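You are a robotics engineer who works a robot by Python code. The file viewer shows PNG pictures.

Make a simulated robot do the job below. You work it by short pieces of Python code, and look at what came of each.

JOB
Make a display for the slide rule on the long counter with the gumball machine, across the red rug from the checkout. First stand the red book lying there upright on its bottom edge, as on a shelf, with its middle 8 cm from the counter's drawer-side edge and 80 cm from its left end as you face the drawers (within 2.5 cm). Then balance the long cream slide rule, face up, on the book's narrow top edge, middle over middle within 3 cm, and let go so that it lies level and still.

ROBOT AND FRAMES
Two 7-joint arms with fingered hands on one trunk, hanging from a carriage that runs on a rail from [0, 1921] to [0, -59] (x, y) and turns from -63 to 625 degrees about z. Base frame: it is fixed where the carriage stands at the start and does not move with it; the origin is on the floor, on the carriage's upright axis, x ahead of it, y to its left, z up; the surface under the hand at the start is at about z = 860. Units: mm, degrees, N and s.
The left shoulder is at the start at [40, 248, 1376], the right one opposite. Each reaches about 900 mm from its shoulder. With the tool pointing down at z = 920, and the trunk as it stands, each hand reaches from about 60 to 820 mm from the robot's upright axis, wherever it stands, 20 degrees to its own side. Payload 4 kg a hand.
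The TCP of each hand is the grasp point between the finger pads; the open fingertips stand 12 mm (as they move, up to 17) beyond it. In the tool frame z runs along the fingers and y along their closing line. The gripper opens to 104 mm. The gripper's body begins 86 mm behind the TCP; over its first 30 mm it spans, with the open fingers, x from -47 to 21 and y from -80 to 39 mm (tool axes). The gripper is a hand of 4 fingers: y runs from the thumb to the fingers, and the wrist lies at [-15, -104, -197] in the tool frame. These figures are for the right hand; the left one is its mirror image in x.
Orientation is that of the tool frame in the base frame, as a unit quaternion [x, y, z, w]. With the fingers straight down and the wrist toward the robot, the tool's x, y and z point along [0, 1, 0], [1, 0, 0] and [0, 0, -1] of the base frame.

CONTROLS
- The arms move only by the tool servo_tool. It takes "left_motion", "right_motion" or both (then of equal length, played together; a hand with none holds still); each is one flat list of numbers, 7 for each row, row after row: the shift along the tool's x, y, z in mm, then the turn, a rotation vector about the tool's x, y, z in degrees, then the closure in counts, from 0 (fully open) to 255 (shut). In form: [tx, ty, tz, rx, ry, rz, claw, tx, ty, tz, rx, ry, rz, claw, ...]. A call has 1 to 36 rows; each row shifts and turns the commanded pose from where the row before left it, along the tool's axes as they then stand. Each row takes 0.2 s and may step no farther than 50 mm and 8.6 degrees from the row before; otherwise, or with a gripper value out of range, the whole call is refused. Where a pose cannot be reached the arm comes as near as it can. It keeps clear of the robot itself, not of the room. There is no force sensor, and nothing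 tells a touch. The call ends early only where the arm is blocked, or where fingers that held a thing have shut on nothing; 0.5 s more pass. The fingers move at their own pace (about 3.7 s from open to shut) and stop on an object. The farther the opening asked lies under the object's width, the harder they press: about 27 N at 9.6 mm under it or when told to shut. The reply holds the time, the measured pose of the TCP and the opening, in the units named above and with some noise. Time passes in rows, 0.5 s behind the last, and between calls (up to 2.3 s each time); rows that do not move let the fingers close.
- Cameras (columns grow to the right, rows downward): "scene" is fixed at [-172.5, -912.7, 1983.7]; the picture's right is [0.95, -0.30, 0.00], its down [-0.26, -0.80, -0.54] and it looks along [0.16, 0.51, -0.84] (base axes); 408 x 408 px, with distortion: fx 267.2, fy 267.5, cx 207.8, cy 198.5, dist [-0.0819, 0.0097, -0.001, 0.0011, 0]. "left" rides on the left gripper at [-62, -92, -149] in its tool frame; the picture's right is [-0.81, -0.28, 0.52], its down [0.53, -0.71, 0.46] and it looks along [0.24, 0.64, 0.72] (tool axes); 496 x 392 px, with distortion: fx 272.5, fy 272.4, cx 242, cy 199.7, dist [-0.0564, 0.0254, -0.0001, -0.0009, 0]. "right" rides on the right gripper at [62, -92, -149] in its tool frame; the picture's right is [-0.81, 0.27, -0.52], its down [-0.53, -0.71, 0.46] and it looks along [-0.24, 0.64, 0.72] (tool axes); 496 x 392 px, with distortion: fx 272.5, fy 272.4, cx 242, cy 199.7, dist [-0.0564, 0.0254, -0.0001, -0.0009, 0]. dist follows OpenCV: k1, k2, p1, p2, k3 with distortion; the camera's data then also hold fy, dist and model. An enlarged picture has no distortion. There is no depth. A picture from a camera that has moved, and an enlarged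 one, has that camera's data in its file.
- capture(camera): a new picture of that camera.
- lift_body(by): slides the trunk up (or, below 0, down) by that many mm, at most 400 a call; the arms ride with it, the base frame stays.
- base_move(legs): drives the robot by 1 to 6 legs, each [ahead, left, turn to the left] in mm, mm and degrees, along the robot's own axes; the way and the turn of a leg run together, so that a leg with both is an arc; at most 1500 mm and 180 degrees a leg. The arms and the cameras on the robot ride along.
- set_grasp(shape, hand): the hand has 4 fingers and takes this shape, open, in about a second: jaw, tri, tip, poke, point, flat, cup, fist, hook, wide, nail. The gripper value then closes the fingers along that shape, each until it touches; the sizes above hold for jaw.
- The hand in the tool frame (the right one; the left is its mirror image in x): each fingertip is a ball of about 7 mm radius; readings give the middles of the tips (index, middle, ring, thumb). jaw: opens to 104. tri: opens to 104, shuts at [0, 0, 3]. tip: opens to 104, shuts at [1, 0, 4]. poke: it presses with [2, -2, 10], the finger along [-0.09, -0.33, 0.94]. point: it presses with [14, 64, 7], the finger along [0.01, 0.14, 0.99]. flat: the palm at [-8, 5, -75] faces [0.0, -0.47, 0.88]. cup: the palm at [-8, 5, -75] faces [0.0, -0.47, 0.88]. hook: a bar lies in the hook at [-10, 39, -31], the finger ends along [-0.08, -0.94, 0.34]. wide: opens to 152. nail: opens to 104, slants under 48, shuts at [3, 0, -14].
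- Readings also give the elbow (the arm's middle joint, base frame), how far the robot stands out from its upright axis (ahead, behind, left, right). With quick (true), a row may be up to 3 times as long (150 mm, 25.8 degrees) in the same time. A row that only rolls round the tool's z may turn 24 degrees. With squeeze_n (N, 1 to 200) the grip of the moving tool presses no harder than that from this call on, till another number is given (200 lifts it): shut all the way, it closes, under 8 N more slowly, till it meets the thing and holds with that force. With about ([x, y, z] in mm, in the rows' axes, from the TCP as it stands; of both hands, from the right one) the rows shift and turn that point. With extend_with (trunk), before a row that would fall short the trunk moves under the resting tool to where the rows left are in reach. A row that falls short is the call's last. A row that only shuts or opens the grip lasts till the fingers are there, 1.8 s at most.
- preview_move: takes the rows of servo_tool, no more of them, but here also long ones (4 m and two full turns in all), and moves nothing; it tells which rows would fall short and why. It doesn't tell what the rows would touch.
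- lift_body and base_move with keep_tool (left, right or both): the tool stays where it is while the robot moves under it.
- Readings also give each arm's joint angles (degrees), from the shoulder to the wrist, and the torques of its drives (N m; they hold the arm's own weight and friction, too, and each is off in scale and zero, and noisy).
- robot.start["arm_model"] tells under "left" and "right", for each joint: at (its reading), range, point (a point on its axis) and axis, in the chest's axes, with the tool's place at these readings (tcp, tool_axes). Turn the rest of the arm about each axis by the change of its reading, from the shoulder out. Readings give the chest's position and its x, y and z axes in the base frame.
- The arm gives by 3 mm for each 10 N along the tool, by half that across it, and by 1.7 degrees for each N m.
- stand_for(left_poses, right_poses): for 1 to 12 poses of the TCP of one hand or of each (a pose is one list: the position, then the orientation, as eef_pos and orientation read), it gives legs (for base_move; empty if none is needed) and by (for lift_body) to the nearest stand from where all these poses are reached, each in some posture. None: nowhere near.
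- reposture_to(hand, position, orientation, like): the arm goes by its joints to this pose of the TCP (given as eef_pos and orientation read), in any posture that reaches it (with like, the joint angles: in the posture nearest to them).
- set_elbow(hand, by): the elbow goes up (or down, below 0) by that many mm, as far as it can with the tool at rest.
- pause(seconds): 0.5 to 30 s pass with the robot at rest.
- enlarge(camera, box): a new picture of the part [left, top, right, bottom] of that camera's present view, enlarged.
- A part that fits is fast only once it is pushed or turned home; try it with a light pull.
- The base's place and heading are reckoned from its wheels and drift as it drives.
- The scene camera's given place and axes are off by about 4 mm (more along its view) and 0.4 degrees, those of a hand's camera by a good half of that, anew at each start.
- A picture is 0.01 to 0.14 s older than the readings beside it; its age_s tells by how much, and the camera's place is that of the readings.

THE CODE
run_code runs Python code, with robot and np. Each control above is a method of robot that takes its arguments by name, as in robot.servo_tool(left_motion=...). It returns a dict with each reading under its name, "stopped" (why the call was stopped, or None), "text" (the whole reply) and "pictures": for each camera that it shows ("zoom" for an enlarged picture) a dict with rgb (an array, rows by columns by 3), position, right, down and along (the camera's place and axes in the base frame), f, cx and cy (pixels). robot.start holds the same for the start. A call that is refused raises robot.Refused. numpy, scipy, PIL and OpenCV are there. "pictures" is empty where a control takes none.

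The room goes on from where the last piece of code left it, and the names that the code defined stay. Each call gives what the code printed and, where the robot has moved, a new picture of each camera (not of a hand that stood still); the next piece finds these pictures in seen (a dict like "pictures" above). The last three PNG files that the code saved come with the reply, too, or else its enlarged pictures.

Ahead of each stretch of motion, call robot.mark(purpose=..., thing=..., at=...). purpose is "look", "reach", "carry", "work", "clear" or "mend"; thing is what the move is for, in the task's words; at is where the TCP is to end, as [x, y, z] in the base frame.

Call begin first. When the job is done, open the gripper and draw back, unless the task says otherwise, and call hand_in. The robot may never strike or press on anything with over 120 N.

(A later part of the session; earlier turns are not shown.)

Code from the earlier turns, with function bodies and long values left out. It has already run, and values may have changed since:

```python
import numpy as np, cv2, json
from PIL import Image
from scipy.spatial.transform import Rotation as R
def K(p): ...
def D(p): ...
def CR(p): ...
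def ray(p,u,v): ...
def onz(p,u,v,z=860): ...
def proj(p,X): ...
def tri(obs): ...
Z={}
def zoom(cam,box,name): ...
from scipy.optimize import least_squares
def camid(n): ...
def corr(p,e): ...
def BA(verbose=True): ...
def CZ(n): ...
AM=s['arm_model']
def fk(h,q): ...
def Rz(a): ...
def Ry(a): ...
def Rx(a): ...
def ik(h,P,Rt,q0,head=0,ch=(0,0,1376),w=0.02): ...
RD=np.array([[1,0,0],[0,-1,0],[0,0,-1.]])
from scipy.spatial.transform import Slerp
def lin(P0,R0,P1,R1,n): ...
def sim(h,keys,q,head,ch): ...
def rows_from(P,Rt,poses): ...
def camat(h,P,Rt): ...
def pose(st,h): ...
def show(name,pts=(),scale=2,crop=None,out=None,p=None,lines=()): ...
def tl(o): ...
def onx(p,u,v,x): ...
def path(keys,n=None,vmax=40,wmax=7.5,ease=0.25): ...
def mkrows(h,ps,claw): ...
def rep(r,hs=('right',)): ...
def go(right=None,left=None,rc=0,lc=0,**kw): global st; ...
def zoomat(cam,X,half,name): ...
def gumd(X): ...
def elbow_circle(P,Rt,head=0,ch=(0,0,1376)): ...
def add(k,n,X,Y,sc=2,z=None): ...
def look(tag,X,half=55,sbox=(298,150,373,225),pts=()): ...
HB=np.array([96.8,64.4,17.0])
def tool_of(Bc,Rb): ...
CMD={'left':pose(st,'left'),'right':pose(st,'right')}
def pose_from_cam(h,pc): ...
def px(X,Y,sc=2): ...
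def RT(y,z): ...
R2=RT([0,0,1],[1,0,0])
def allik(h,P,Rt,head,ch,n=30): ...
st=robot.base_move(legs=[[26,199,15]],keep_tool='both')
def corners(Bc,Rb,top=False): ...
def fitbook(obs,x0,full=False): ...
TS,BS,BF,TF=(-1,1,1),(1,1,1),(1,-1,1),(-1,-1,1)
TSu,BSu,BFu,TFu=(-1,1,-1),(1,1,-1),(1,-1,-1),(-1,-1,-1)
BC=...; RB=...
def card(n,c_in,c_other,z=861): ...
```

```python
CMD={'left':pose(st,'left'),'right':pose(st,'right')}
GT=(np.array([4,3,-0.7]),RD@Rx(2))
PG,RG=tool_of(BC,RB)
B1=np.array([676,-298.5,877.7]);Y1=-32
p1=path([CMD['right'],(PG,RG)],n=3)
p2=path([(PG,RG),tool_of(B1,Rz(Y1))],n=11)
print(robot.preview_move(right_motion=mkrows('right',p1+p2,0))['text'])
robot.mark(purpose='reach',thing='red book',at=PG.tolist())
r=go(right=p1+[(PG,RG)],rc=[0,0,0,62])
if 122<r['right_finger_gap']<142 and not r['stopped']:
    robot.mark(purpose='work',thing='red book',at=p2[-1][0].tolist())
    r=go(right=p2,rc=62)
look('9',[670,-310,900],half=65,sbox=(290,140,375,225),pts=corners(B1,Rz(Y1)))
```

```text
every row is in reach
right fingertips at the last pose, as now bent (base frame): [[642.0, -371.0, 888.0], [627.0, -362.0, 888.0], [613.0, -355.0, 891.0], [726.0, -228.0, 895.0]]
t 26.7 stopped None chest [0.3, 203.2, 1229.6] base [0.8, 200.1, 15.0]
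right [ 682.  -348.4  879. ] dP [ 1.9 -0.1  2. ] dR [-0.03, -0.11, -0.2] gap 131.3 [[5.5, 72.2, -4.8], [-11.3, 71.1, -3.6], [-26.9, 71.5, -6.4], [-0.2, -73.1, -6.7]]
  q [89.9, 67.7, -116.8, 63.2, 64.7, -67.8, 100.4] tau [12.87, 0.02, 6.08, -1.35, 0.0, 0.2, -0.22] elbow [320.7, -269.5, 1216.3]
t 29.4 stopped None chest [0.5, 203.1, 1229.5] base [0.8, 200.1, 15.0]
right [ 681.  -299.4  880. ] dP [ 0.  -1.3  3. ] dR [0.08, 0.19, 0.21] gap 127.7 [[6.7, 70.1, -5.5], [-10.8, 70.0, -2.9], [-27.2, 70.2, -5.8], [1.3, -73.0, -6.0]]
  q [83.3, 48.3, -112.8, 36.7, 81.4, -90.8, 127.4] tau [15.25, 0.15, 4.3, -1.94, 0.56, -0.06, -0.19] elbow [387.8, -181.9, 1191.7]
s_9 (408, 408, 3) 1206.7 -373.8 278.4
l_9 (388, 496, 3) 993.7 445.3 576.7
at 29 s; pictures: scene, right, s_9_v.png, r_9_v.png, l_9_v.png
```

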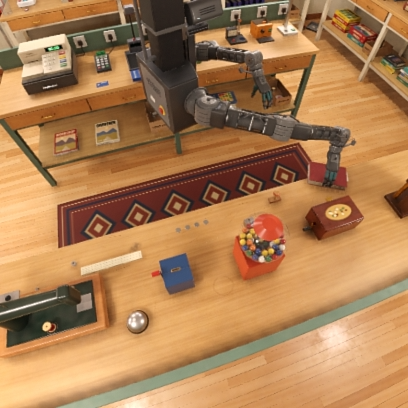

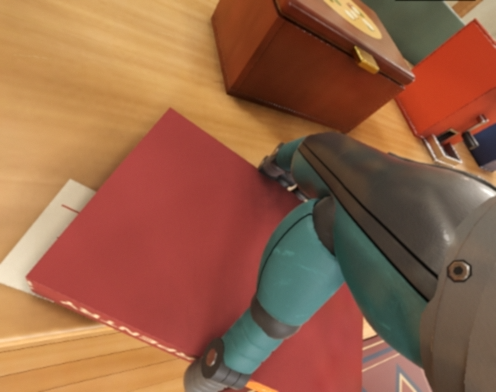

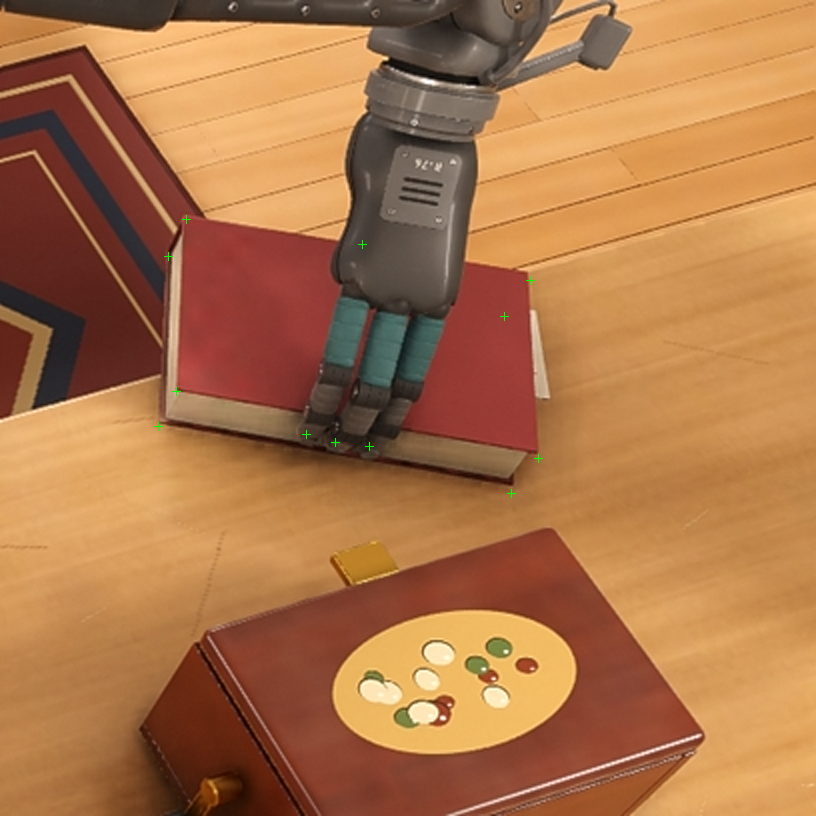

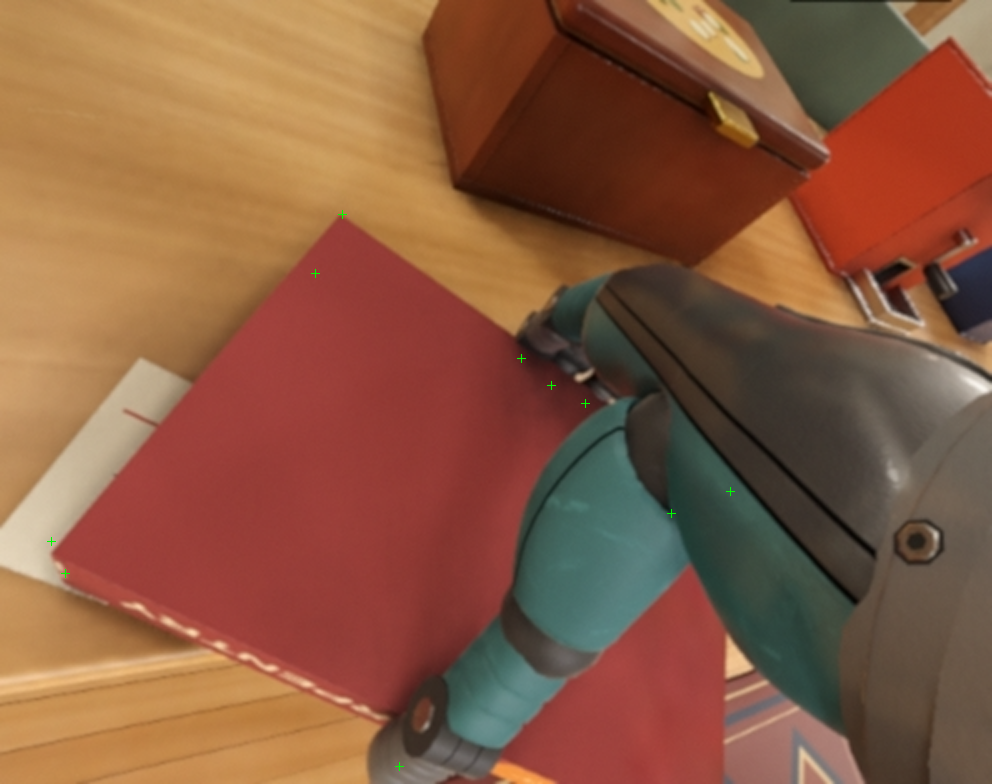

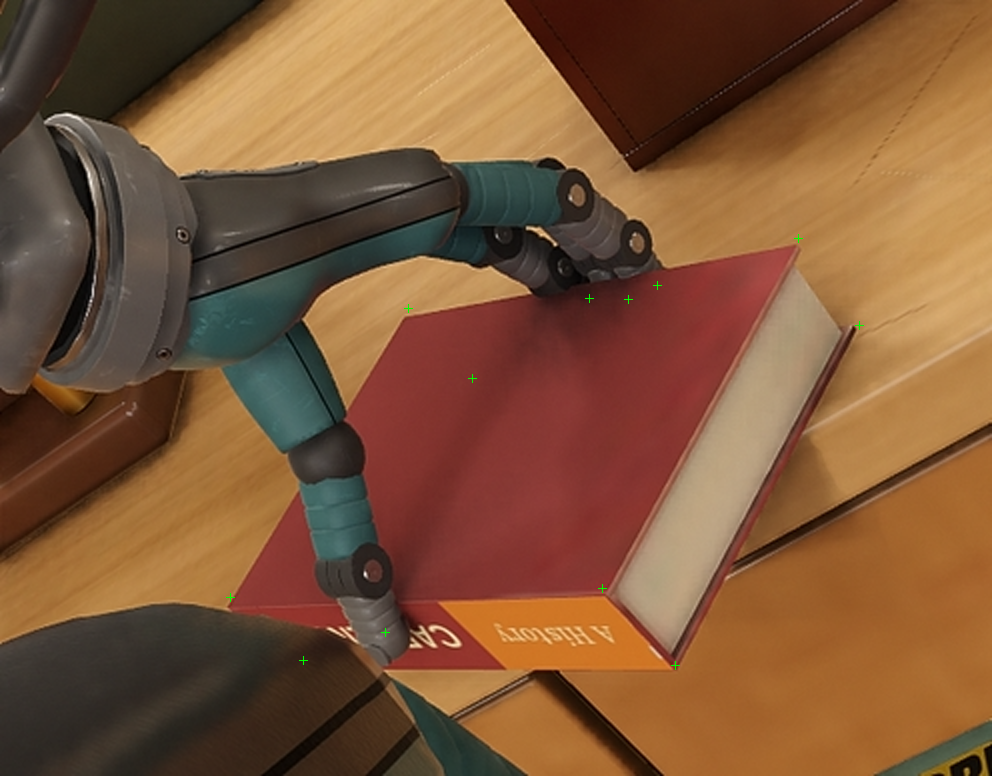

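```python
BC,RB=fitbook([('s_9',TS,(185,218)),('s_9',BS,(528,273)),('s_9',BF,(539,452)),('s_9',TF,(178,390)),('s_9',BFu,(513,484)),('s_9',TFu,(160,425)),('r_9',BS,(51,553)),('r_9',BF,(341,215)),('l_9',TS,(609,594)),('l_9',TF,(798,245)),('l_9',BF,(405,317)),('l_9',BS,(227,608)),('l_9',TSu,(675,670))],(B1,Rz(Y1)))
card('r_9',(141,358),(0,529))
print('edge seen by right cam',onz(CZ('r_9'),*px(0,693),859),onz(CZ('r_9'),*px(190,660),859),onz(CZ('r_9'),*px(740,672),859.5))
def handpts(half):
    pts=[];zt=np.interp(half,[0,55,72,83],[4,4,-5,-14])
    for x in (6,-11,-28):
        a,b,c,d=np.array([x,half,zt]),np.array([x,np.interp(half,[7,59,82],[22,58,76]),zt-22]),np.array([x,np.interp(half,[7,59,82],[32,55,66]),np.interp(half,[7,59,82],[-38,-44,-53])]),np.array([x,28,-78])
        for u,v in ((a,b),(b,c),(c,d)): pts+=[np.r_[u+(v-u)*t,9] for t in (0,.33,.66)]
    a,b,c,d=np.array([0,-half,zt]),np.array([0,-np.interp(half,[7,50,83],[25,54,65]),zt-20]),np.array([0,-44,-52]),np.array([0,-35,-90])
    for u,v,rr in ((a,b,10),(b,c,11),(c,d,13)): pts+=[np.r_[u+(v-u)*t,rr] for t in (0,.33,.66)]
    for x in (8,-12,-32):
        for y,z in ((25,-80),(0,-95),(-25,-110)): pts.append([x,y,z,16])
    pts+=[[-15,-55,-135,42],[-15,-80,-165,42],[-15,-104,-197,52],[62,-92,-149,22]]
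    return np.array(pts,float)
def boxd(X,c,Rb,hb):
    q=np.abs((X-c)@Rb)-hb;return np.linalg.norm(np.maximum(q,0),axis=1)+np.minimum(q.max(axis=1),0)
def clear(ps,halfs,book):
    for (p_,r_),hf in zip(ps,np.broadcast_to(halfs,(len(ps),))):
        H=handpts(hf);X=p_+H[:,:3]@r_.T
        print(p_,'half %.0f book %.0f counter %.0f'%(hf,(boxd(X,*book,HB)-H[:,3]).min(),(boxd(X,np.array([0,-618.5,430.2]),np.eye(3),np.array([1346,350,430.2]))-H[:,3]).min()))
G2=(np.array([-73,12,0.]),Ry(4)@R2)
inb=lambda p_,r_:(BC+RB@np.array(p_,float),RB@r_)
Ra=RB.T@CMD['right'][1];sl=Slerp([0,1],R.from_matrix([Ra,Ry(8)@R2]))
pa=path([CMD['right'],inb([-4,2,30],sl(0.03).as_matrix()),inb([-70,10,66],sl(0.3).as_matrix()),inb([-135,16,42],sl(0.68).as_matrix()),inb([-128,14,2],sl(1).as_matrix())],wmax=7.6)
ca=np.interp(np.arange(len(pa)),[0,6,len(pa)-3],[0,0,128])
clear(pa,83-ca*0.34,(BC,RB))
clear([inb(*G2)],40,(BC,RB))
print(robot.preview_move(right_motion=mkrows('right',pa+[inb(*G2)],0))['text'])
```

```text
book [ 676.7 -296.5  877.7] yaw(y axis) -31.3 up [-0.854, 0.52, -0.0] res mm [-0.7 -0.5 -0.4  1.3 -0.7  0.8 -0.6 -0.5 -1.2  2.6 -1.1 -0.1 -2.2  1.8 -1.4  1.1 -1.9 -1.3 -0.8 -1.6 -0.4 -0.7 -0.  -1.2  0.5 -0.9]
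card centre [ 750. -307.  861.] yaw -27.1
edge seen by right cam [ 801.3 -269.9  859. ] [ 763.2 -270.6  859. ] [ 544.5 -228.   859.5]
[ 679.1 -296.6  887.9] half 83 book 9 counter 30
[ 675.5 -293.6  904.9] half 83 book 20 counter 48
[ 669.1 -288.5  915.5] half 83 book 29 counter 61
[ 659.1 -280.5  926.4] half 83 book 35 counter 75
[ 646.1 -270.2  935.9] half 83 book 37 counter 90
[ 633.1 -260.   941.8] half 83 book 35 counter 101
[ 621.8 -251.3  943.7] half 83 book 30 counter 109
[ 610.9 -243.   942.6] half 79 book 24 counter 106
[ 599.4 -234.4  939.9] half 75 book 27 counter 102
[ 588.4 -226.3  935.8] half 71 book 36 counter 98
[ 579.  -219.4  930.9] half 67 book 45 counter 94
[ 572.4 -214.6  925.5] half 63 book 50 counter 88
[ 569.8 -212.6  920. ] half 59 book 49 counter 80
[ 569.8 -212.6  914.2] half 55 book 45 counter 71
[ 570.  -212.9  907.3] half 51 book 41 counter 64
[ 570.7 -213.6  899.5] half 47 book 37 counter 57
[ 571.7 -214.7  892.2] half 43 book 33 counter 51
[ 572.9 -216.1  886.3] half 39 book 28 counter 46
[ 574.  -217.2  882.1] half 39 book 25 counter 43
[ 574.7 -218.   879.7] half 39 book 23 counter 41
[ 620.6 -248.3  877.7] half 40 book 13 counter 10
every row is in reach
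right fingertips at the last pose, as now bent (base frame): [[624.0, -242.0, 948.0], [617.0, -258.0, 948.0], [606.0, -270.0, 948.0], [612.0, -241.0, 806.0]]
at 29 s; pictures: scene
```

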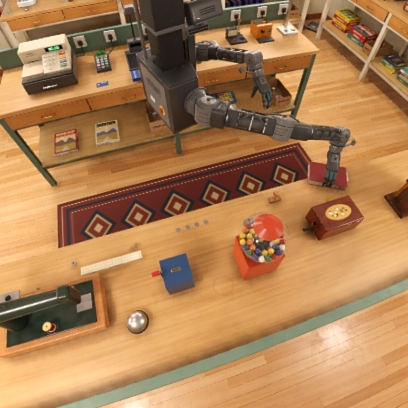

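```python
robot.mark(purpose='reach',thing='red book',at=inb(*G2)[0].tolist())
r=go(right=[CMD['right']]+pa,rc=np.r_[0,ca])
look('10',[630,-270,870],half=70,sbox=(275,135,365,225),pts=corners(BC,RB))
```

```text
t 33.3 stopped None chest [0.0, 203.5, 1230.1] base [0.8, 200.1, 15.0]
right [ 574.6 -216.4  929.4] dP [-0.1  1.6 49.7] dR [36.94, 8.61, -29.55] gap 122.7 [[6.5, 59.6, 0.2], [-11.1, 65.1, -1.3], [-27.3, 67.5, -3.0], [-0.3, -62.9, -1.2]]
  q [100.0, 57.7, -146.7, 109.1, 25.9, -115.2, 165.8] tau [12.39, -1.86, 5.44, -1.36, -0.39, -0.71, -0.18] elbow [352.8, -234.5, 1236.0]
s_10 (408, 408, 3) 1152.3 -291.4 286.1
l_10 (388, 496, 3) 936.4 363.5 514.1
at 33 s; pictures: scene, right, s_10_v.png, r_10_v.png, l_10_v.png
```

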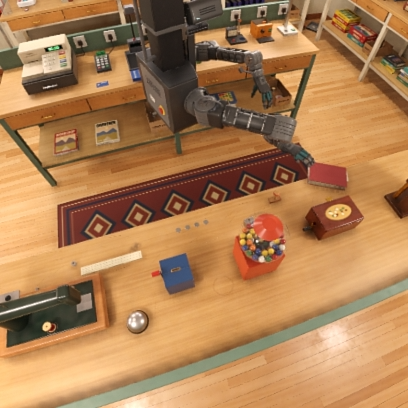

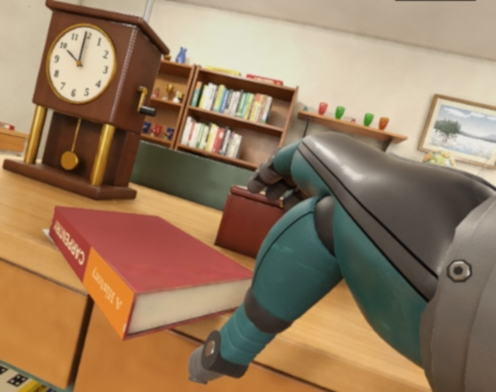

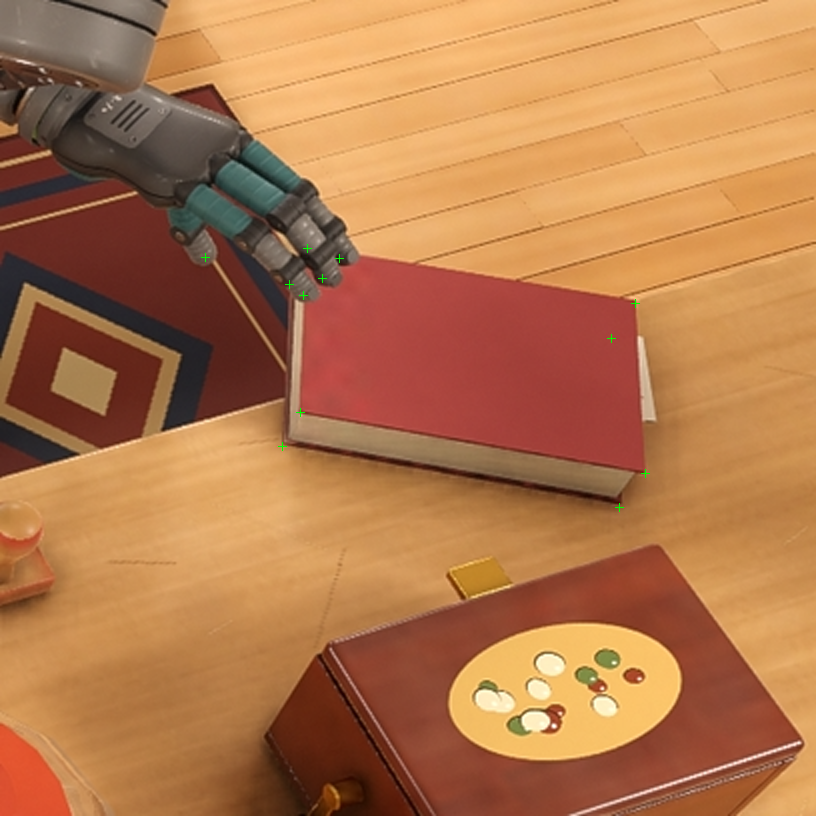

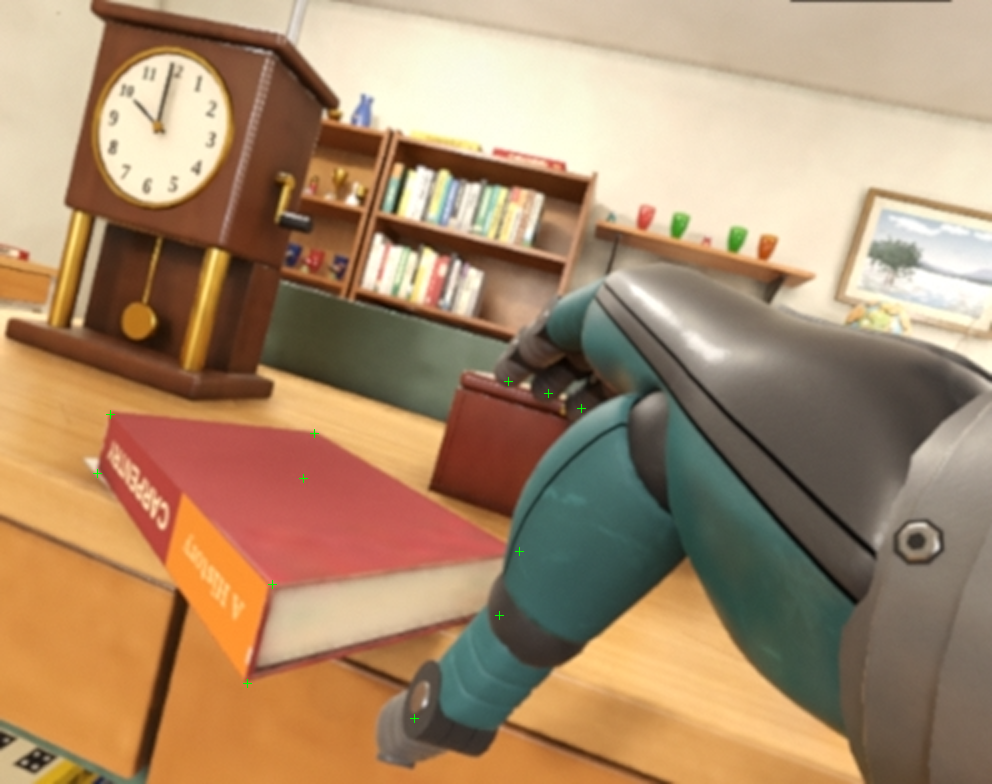

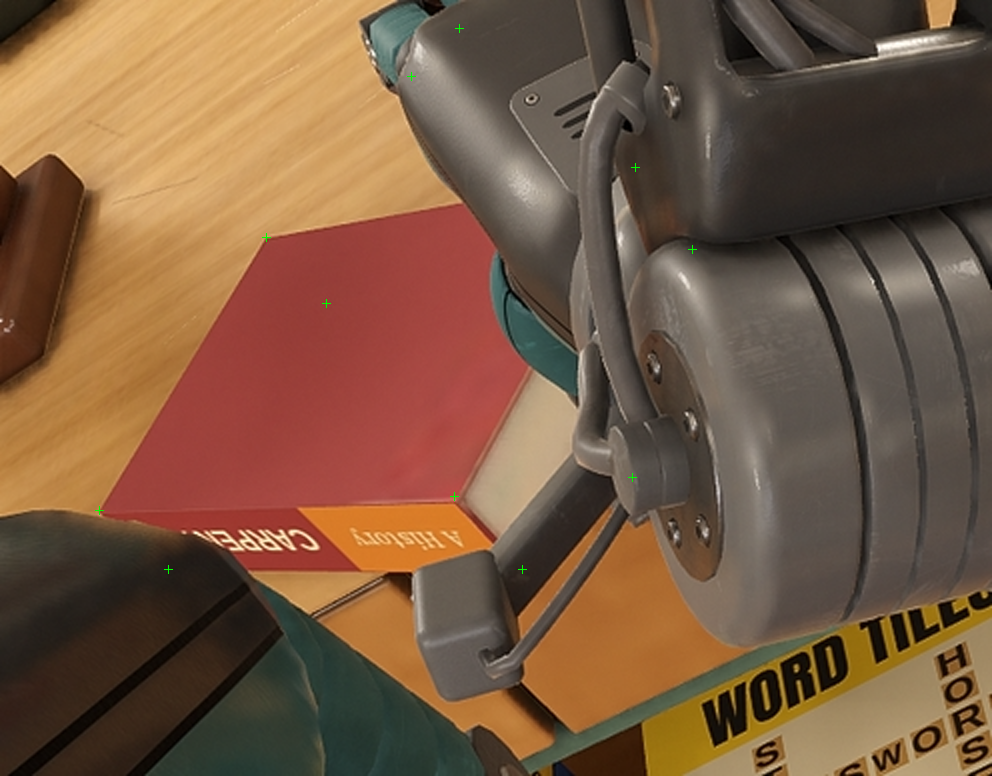

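```python
print([l for l in st['text'].split('\n') if 'reach' in l or 'short' in l])
CMD['right']=pose(st,'right');HEAD=15;CH=np.array(st['chest position'])
def ik_elb(h,P,Rt,q0,ez,head,ch):
    Rc=Rz(head);Pl=Rc.T@(np.array(P)-ch);Rl=Rc.T@Rt;rg=np.array(AM[h]['range']);q0=np.clip(q0,rg[:,0]+.1,rg[:,1]-.1)
    def f(q):
        p,r,pts=fk(h,q);return np.r_[p-Pl,3*np.degrees(R.from_matrix(Rl.T@r).as_rotvec()),.3*(pts[3][2]+ch[2]-ez),.02*(q-q0)]
    o=least_squares(f,q0,bounds=(rg[:,0],rg[:,1]));return o.x,fk(h,o.x)[2]@Rc.T+ch
q=np.array(st['right_joint angles']);QS={}
for ez in range(1216,980,-20):
    q,pts=ik_elb('right',*CMD['right'],q,ez,HEAD,CH);QS[ez]=q;print(q,pts[3])
for ez in (1076,1016):
    print(ez);sim('right',[CMD['right'],pa[-1],inb(*G2),inb([5,12,140],Ry(55)@R2),inb([60,12,175],Ry(75)@R2),(np.array([545,-348,1030.]),Rz(-90)@Ry(94)@R2)],QS[ez],HEAD,CH)
```

```text
['right hand out of reach, approached as far as the arm can: row 13 (row 13: joint 3, 6 at its end (1 is at the shoulder); short by 4.0 mm and 3.0 degrees)']
[  98.    60.9 -143.5  109.6   22.3 -115.   163.2] [ 343.6 -245.8 1229.8]
[  92.5   65.1 -135.6  110.2   16.7 -115.   158.5] [ 328.3 -260.9 1215. ]
[  76.8   70.7 -116.2  111.     7.1 -115.   150.3] [ 302.1 -280.2 1186.4]
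[  50.8   72.7  -86.6  111.4   -3.  -115.   141.8] [ 275.9 -291.  1152.1]
[  31.9   70.9  -65.1  111.2  -10.4 -115.   135.5] [ 258.2 -292.3 1124.4]
[  21.5   68.   -52.7  110.8  -15.9 -115.   130.9] [ 246.2 -289.6 1102.8]
[  15.6   65.1  -45.1  110.3  -20.3 -115.   127.3] [ 237.5 -285.  1085.2]
[  12.    62.3  -40.   109.8  -23.9 -115.   124.3] [ 231.  -279.7 1070.6]
[   8.8   59.5  -35.2  109.4  -27.6 -114.5  121.3] [ 223.5 -273.7 1056. ]
[   4.1   55.3  -28.1  109.4  -32.9 -112.2  117. ] [ 209.4 -265.2 1036. ]
[   0.5   50.7  -22.   109.4  -38.  -109.4  112.9] [ 195.3 -253.7 1016. ]
[  -2.2   45.6  -16.6  109.4  -43.2 -106.2  108.9] [ 181.2 -238.8  996. ]
1076
   [ 574.7 -218.   879.7] [   8.9   63.3  -61.7   90.1  -66.2 -103.6  133.9] err 0.0 elb [ 214.1 -283.8 1064.7] wr [ 387.6 -121.6  803.7]
   [ 620.6 -248.3  877.7] [ 13.8  59.  -61.   76.1 -68.4 -98.5 139.8] err 0.0 elb [ 229.1 -265.6 1048.8] wr [ 438.5 -154.9  787.3]
   [ 687.2 -288.8 1017.7] [ 24.7  93.6 -44.2 106.2   7.  -57.4 102.1] err 0.0 elb [ 206.8 -334.8 1238.4] wr [ 509.7 -198.3 1119.4]
   [ 734.2 -317.4 1052.7] [ 40.   79.6 -34.3  84.3  40.7 -61.1  55.6] err 0.0 elb [ 250.4 -313.7 1188.7] wr [ 596.6 -251.3 1216.2]
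   [ 545. -348. 1030.] [ 35.6  98.8 -40.9  99.1  65.1 -94.6 108.7] err 0.0 elb [ 188.1 -338.3 1268.1] wr [ 530.  -257.6 1234.1]
1016
   [ 574.7 -218.   879.7] [ -4.3  58.3 -42.6  90.1 -74.7 -96.5 131.3] err 0.0 elb [ 179.9 -280.  1041. ] wr [ 387.6 -121.6  803.7]
   [ 620.6 -248.3  877.7] [  3.1  54.3 -43.   76.1 -78.  -91.8 137.8] err 0.0 elb [ 200.3 -260.2 1025.4] wr [ 438.5 -154.9  787.3]
   [ 687.2 -288.8 1017.7] [  4.1  96.1 -25.7 106.2   7.5 -57.  105.5] err 0.0 elb [ 212.  -332.2 1253.5] wr [ 509.7 -198.3 1119.4]
   [ 734.2 -317.4 1052.7] [ 29.4  74.9 -18.6  84.3  36.9 -64.1  51.4] err 0.0 elb [ 252.4 -307.7 1162.7] wr [ 596.6 -251.3 1216.2]
   [ 545. -348. 1030.] [ 21.4 102.5 -30.5  99.1  69.  -90.8 110.3] err 0.0 elb [ 190.2 -334.  1291. ] wr [ 530.  -257.6 1234.1]
at 33 s; pictures: none, as the robot has not moved
```

```python
FL=np.array([0,0.6016,0.7988])
def bendmax(P,Rt):
    c,L=elbow_circle(P,Rt,HEAD,CH);W=P+Rt@np.array([-15,-104.4,-197.3]);d=(W-c)/353
    b=np.degrees(np.arccos(d@(Rt@FL)));return round(b.max(),1),c[b.argmax()],round(L)
print('now',bendmax(*CMD['right']))
for yw in (0,8,16,24):
    print(yw,bendmax(CMD['right'][0],Rz(yw)@CMD['right'][1]),[bendmax(p_,Rz(yw)@r_)[0] for p_,r_ in pa[11:]+[inb(*G2)]])
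```

```text
now (np.float64(114.6), array([ 296.1, -278.6, 1158.7]), 442)
0 (np.float64(114.6), array([ 296.1, -278.6, 1158.7]), 442) [np.float64(115.1), np.float64(116.0), np.float64(116.9), np.float64(118.2), np.float64(119.6), np.float64(120.9), np.float64(121.7), np.float64(122.2), np.float64(122.5), np.float64(115.8)]
8 (np.float64(108.5), array([ 294.5, -286.5, 1188.8]), 422) [np.float64(109.4), np.float64(111.1), np.float64(112.9), np.float64(115.2), np.float64(117.5), np.float64(119.5), np.float64(120.7), np.float64(121.5), np.float64(121.9), np.float64(115.3)]
16 (np.float64(102.3), array([ 303.6, -282.9, 1229.8]), 406) [np.float64(103.6), np.float64(106.5), np.float64(109.6), np.float64(112.9), np.float64(116.2), np.float64(118.7), np.float64(120.4), np.float64(121.4), np.float64(121.9), np.float64(115.2)]
24 (np.float64(96.3), array([ 313. , -272.8, 1264.9]), 394) [np.float64(98.3), np.float64(102.8), np.float64(107.2), np.float64(111.6), np.float64(115.6), np.float64(118.6), np.float64(120.6), np.float64(121.7), np.float64(122.3), np.float64(115.5)]
at 33 s; pictures: none, as the robot has not moved
```

```python
robot.mark(purpose='reach',thing='red book',at=inb(*G2)[0].tolist())
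st=robot.set_elbow(hand='right',by=-210);rep(st);print(st['text'].split('right_elbow')[1])
CMD['right']=pose(st,'right')
pb=path([CMD['right'],pa[15],inb([-112,13,1],Ry(6)@R2)],wmax=7.6,ease=0.15)
clear(pb,np.linspace(62,40,len(pb)),(BC,RB))
print(robot.preview_move(right_motion=mkrows('right',pb+[inb(*G2)],0))['text'])
```

```text
t 33.8 stopped None chest [0.1, 203.7, 1230.1] base [0.8, 200.1, 15.0]
right [ 575.3 -216.5  928.7] dP [ 0.7 -0.1 -0.7] dR [-0.02, 0.04, 0.1] gap 115.5 [[6.6, 65.0, -0.9], [-11.2, 66.6, -0.8], [-27.3, 67.5, -3.0], [-0.7, -66.8, -2.3]]
  q [100.0, 57.8, -146.6, 108.9, 25.9, -115.1, 165.6] tau [12.87, -0.85, 5.8, -1.17, -0.43, -0.82, -0.14] elbow [352.8, -234.5, 1236.0]
: [352.8, -234.5, 1236.0]
right hand out of reach, approached as far as the arm can: row 1
trunk travel left (down, up): [-431.0, 332.0]
robot x, y, heading: [0.8, 200.1, 15.0]
stands out: [508.0, 94.0, 357.0, 610.0]
chest position: [0.1, 203.7, 1230.1]
chest axes: [[0.9665, 0.2568, 0.0], [-0.2568, 0.9665, 0.0], [0.0, 0.0, 1.0]]
[ 573.5 -215.4  924.9] half 62 book 48 counter 85
[ 571.7 -214.2  918.3] half 58 book 46 counter 76
[ 570.9 -213.7  910.9] half 55 book 42 counter 67
[ 570.7 -213.6  903. ] half 51 book 39 counter 60
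[ 572.3 -214.9  894.6] half 47 book 34 counter 53
[ 580.9 -221.7  885. ] half 44 book 23 counter 40
[ 587.8 -227.1  878.7] half 40 book 15 counter 31
right hand would fall short: row 1, 2, 3, 4, 5, 6, 7 (row 1: joint 3, 6 at its end (1 is at the shoulder); short by 4.0 mm and 5.0 degrees; another posture of the arm reaches the last pose; with extend_with the robot looks for a place from which the rows are in reach)
right fingertips at the last pose, as now bent (base frame): [[627.0, -245.0, 941.0], [619.0, -260.0, 942.0], [609.0, -272.0, 943.0], [615.0, -244.0, 810.0]]
at 34 s; pictures: scene, right
```

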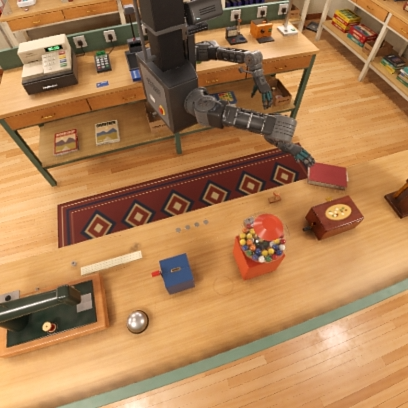

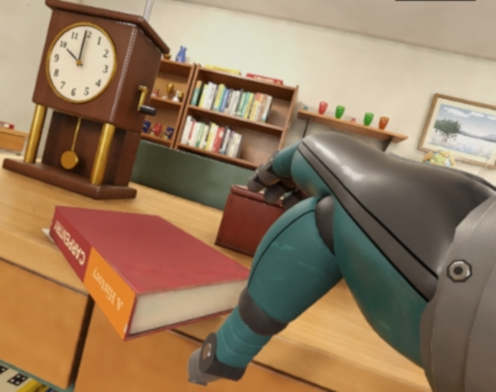

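```python
robot.mark(purpose='mend',thing='red book',at=inb(*G2)[0].tolist())
P,Rt=CMD['right']
r=go(right=[(P+[0,0,-4],Rz(7)@Rt),(P+[0,0,-8],Rz(14)@Rt)],rc=[80,100])
st=robot.set_elbow(hand='right',by=float(1020-r['right_elbow'][2]));rep(st);print(st['text'].split('right_elbow')[1])
CMD['right']=pose(st,'right')
pb=path([CMD['right'],(pa[16][0],Rz(5)@pa[15][1]),inb([-112,13,1],Ry(6)@R2)],wmax=7.6,ease=0.15)
clear(pb,np.linspace(55,40,len(pb)),(BC,RB))
print(robot.preview_move(right_motion=mkrows('right',pb+[inb(*G2)],0))['text'])
```

```text
t 34.7 stopped None chest [0.2, 203.9, 1229.6] base [0.8, 200.1, 15.0]
right [ 576.1 -215.9  921.8] dP [0.8 0.6 1.1] dR [-0.11, 0.39, -0.1] gap 97.3 [[6.0, 54.4, 4.0], [-11.0, 55.1, 4.1], [-28.0, 53.6, 0.3], [0.8, -56.3, 2.1]]
  q [99.1, 67.4, -147.8, 115.1, 5.0, -108.5, 158.8] tau [11.35, -1.61, 5.1, -0.04, -0.7, -0.65, -0.18] elbow [314.3, -271.5, 1225.0]
t 38.1 stopped None chest [0.0, 201.6, 1228.0] base [0.8, 200.1, 15.0]
right [ 576.  -216.3  922. ] dP [0.7 0.2 1.3] dR [-0.08, 0.35, -0.2] gap 92.8 [[6.7, 53.2, 3.5], [-11.4, 52.8, 4.1], [-28.0, 53.6, 0.3], [0.1, -54.9, 2.8]]
  q [-5.3, 64.5, -26.4, 115.2, -30.2, -100.6, 123.4] tau [7.77, 11.64, 6.53, 3.04, -1.06, -0.32, -0.1] elbow [189.2, -301.9, 1074.4]
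: [189.2, -301.9, 1074.4]
right hand out of reach, approached as far as the arm can: row 1
trunk travel left (down, up): [-431.0, 332.0]
robot x, y, heading: [0.8, 200.1, 15.0]
stands out: [509.0, 94.0, 357.0, 617.0]
chest position: [0.0, 201.6, 1228.0]
chest axes: [[0.9665, 0.2567, 0.0001], [-0.2567, 0.9665, -0.0001], [-0.0002, 0.0001, 1.0]]
[ 573.9 -215.5  915.5] half 55 book 45 counter 75
[ 572.3 -215.   906.7] half 52 book 41 counter 67
[ 571.8 -214.8  898.4] half 49 book 36 counter 60
[ 572.  -215.   890.6] half 46 book 32 counter 54
[ 579.5 -220.8  883.4] half 43 book 23 counter 42
[ 587.8 -227.1  878.7] half 40 book 15 counter 31
every row is in reach
right fingertips at the last pose, as now bent (base frame): [[630.0, -247.0, 928.0], [621.0, -261.0, 928.0], [609.0, -274.0, 929.0], [620.0, -247.0, 821.0]]
at 38 s; pictures: scene, right
```

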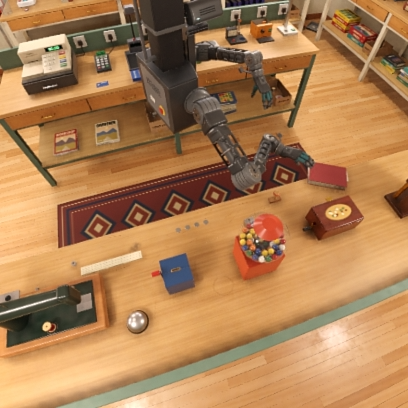

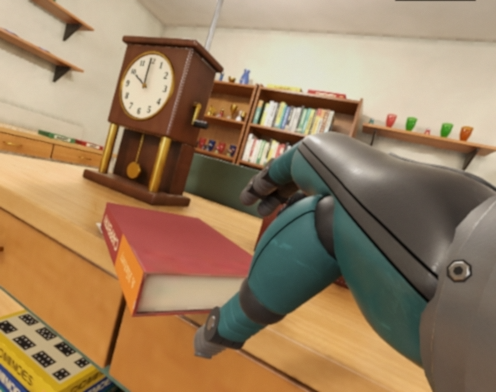

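```python
robot.mark(purpose='reach',thing='red book',at=inb(*G2)[0].tolist())
pc_=pb+[inb([-96,12.5,0],Ry(5)@R2),inb([-81,12,0],Ry(4.3)@R2),inb(*G2)]
r=go(right=pc_,rc=np.minimum(135,105+8*np.arange(len(pc_))))
look('11',[630,-270,870],half=50,sbox=(280,135,360,215),pts=corners(BC,RB))
```

```text
t 40.4 stopped None chest [-0.1, 201.8, 1227.9] base [0.8, 200.1, 15.0]
right [ 619.9 -246.9  874.8] dP [-0.7  1.4 -2.9] dR [-0.02, -0.13, 0.06] gap 71.0 [[6.5, 43.3, 3.7], [-11.4, 42.6, 3.5], [-27.0, 43.7, 0.1], [-0.1, -43.9, 3.3]]
  q [4.2, 54.4, -44.6, 75.8, -77.5, -92.4, 137.9] tau [7.5, 12.22, 6.31, 2.18, -0.42, -0.5, -0.12] elbow [202.2, -261.8, 1025.1]
s_11 (408, 408, 3) 1295.7 -352.4 320.7
l_11 (388, 496, 3) 1304.5 408.3 640.6
at 40 s; pictures: scene, right, s_11_v.png, r_11_v.png, l_11_v.png
```

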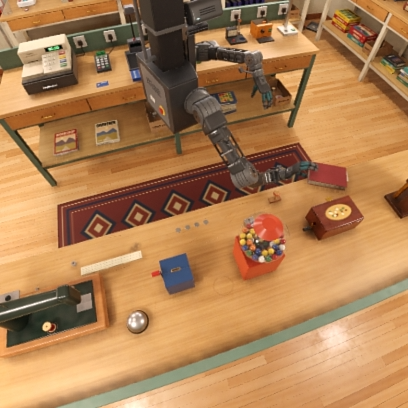

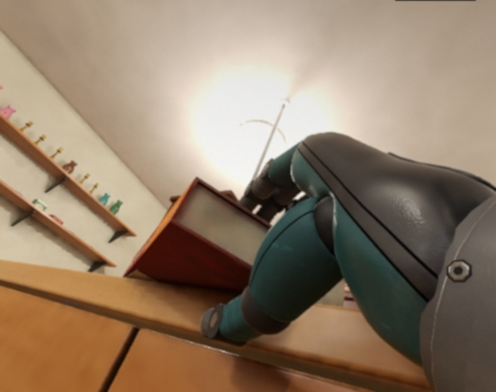

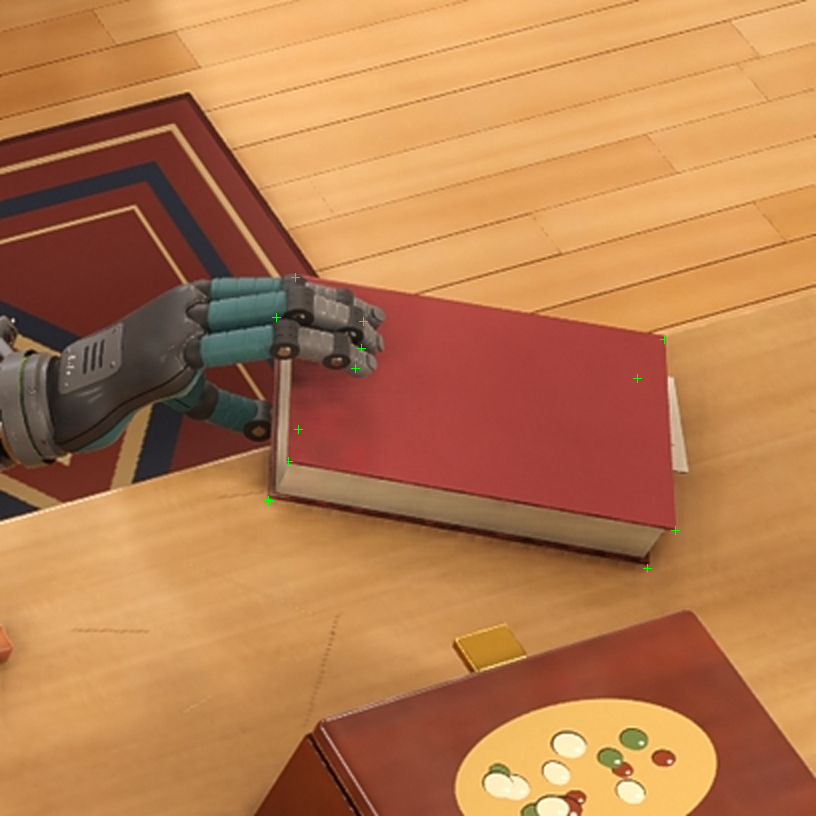

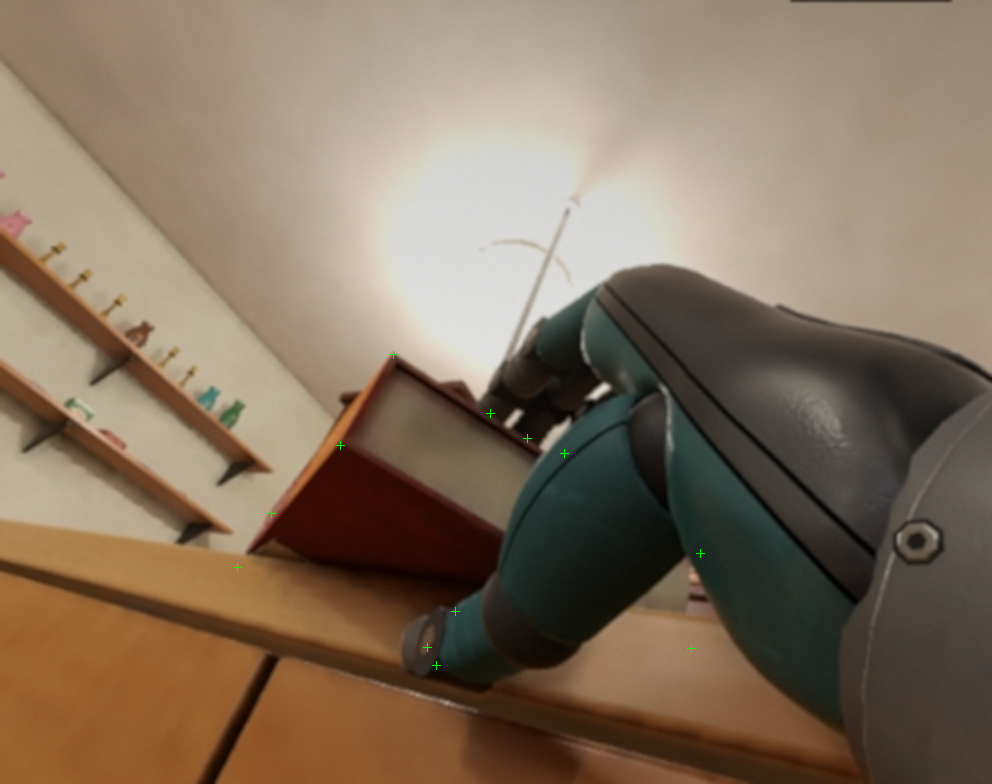

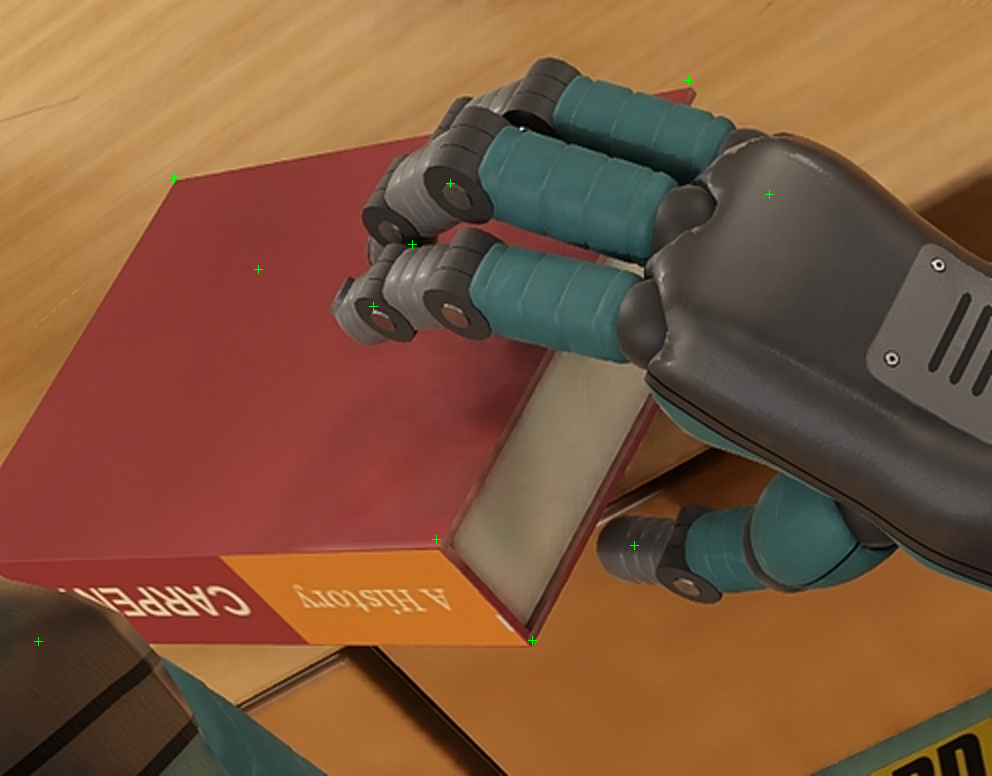

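```python
p=robot.capture(camera='left')['pictures']['left']
Image.fromarray(p['rgb']).resize((992,784),Image.LANCZOS).save('l_now.png')
Image.fromarray(Z['r_10']['rgb'][70:170,170:290]).resize((960,800),Image.LANCZOS).save('shelf.png')
zoom('right',[110,160,280,300],'r_under')
```

```text
r_under (388, 496, 3) 742.9 378.5 109.5
at 40 s; pictures: l_now.png, shelf.png, r_under.png
```

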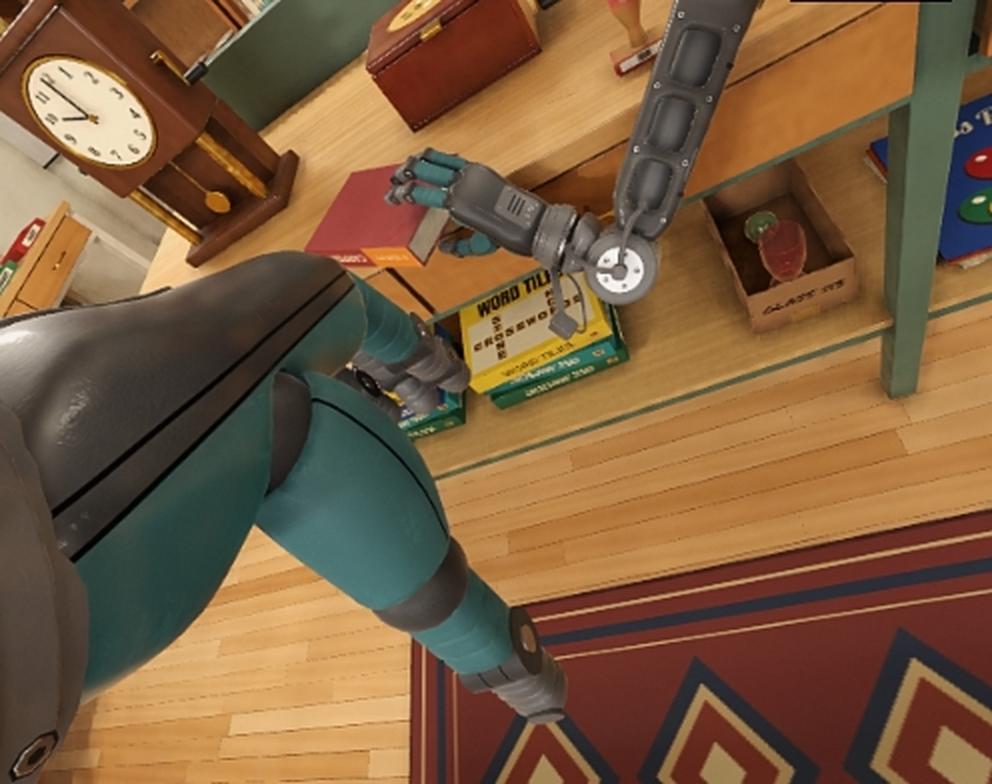

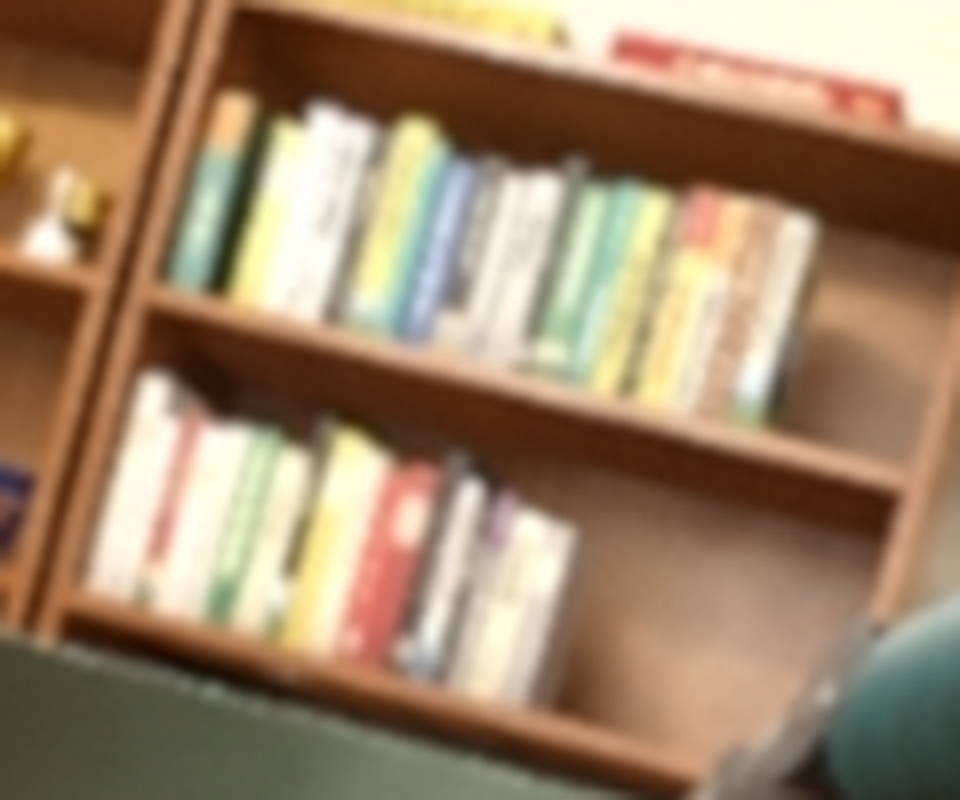

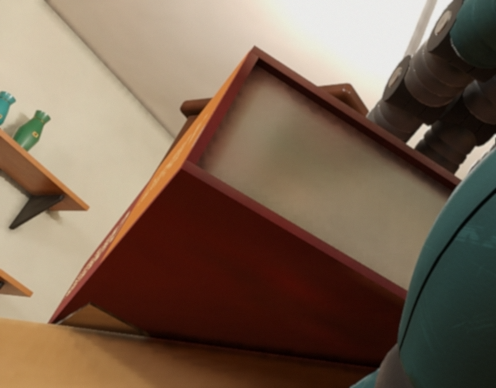

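```python
CMD['right']=pose(st,'right')
GT=(np.array([-71.5,11.5,0.]),Ry(4)@R2)
PG,RG=tool_of(BC,RB)
robot.mark(purpose='reach',thing='red book',at=PG.tolist())
r=go(right=[(PG,RG),(PG,RG)],rc=[160,255])
EDG=np.array([96.8,0,-17.]);PE=BC+RB@EDG
def bookpose(edge,yaw,th):
    Rb=Rz(yaw)@Ry(th);return np.array(edge)-Rb@EDG,Rb
ths=[1.5,4.5,9,14.5,20.5,26.5,32.5,38.5,44,48,50]
pp=[tool_of(*bookpose(PE+[0,0,2.5*t/50],-31.3,t)) for t in ths]
pv=robot.preview_move(right_motion=mkrows('right',pp,255))['text'];print(pv)
if 28<r['right_finger_gap']<42 and pv.startswith('every'):
    robot.mark(purpose='carry',thing='red book',at=[556,-349,1029])
    r=go(right=pp,rc=255)
BK=bookpose(PE+[0,0,2.5],-31.3,50)
look('12',[720,-320,920],half=70,sbox=(290,135,375,220),pts=corners(*BK))
```

```text
t 42.8 stopped None chest [0.0, 201.6, 1228.0] base [0.8, 200.1, 15.0]
right [ 621.6 -249.   878.7] dP [-0.   0.5  1. ] dR [-0.17, -0.02, 0.1] gap 24.6 [[5.8, 19.8, 4.6], [-11.0, 19.9, 4.0], [-28.5, 19.8, -0.5], [0.0, -21.5, 3.5]]
  q [4.1, 54.8, -44.4, 76.2, -77.3, -92.2, 137.7] tau [6.97, 11.64, 5.15, 1.97, -0.15, -0.36, -0.07] elbow [201.3, -261.0, 1023.0]
every row is in reach
right fingertips at the last pose, as now bent (base frame): [[704.0, -293.0, 1012.0], [695.0, -308.0, 1012.0], [684.0, -321.0, 1015.0], [671.0, -280.0, 988.0]]
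s_12 (408, 408, 3) 1206.7 -374.2 301.6
l_12 (388, 496, 3) 928.0 509.3 547.2
at 43 s; pictures: scene, right, s_12_v.png, r_12_v.png, l_12_v.png
```

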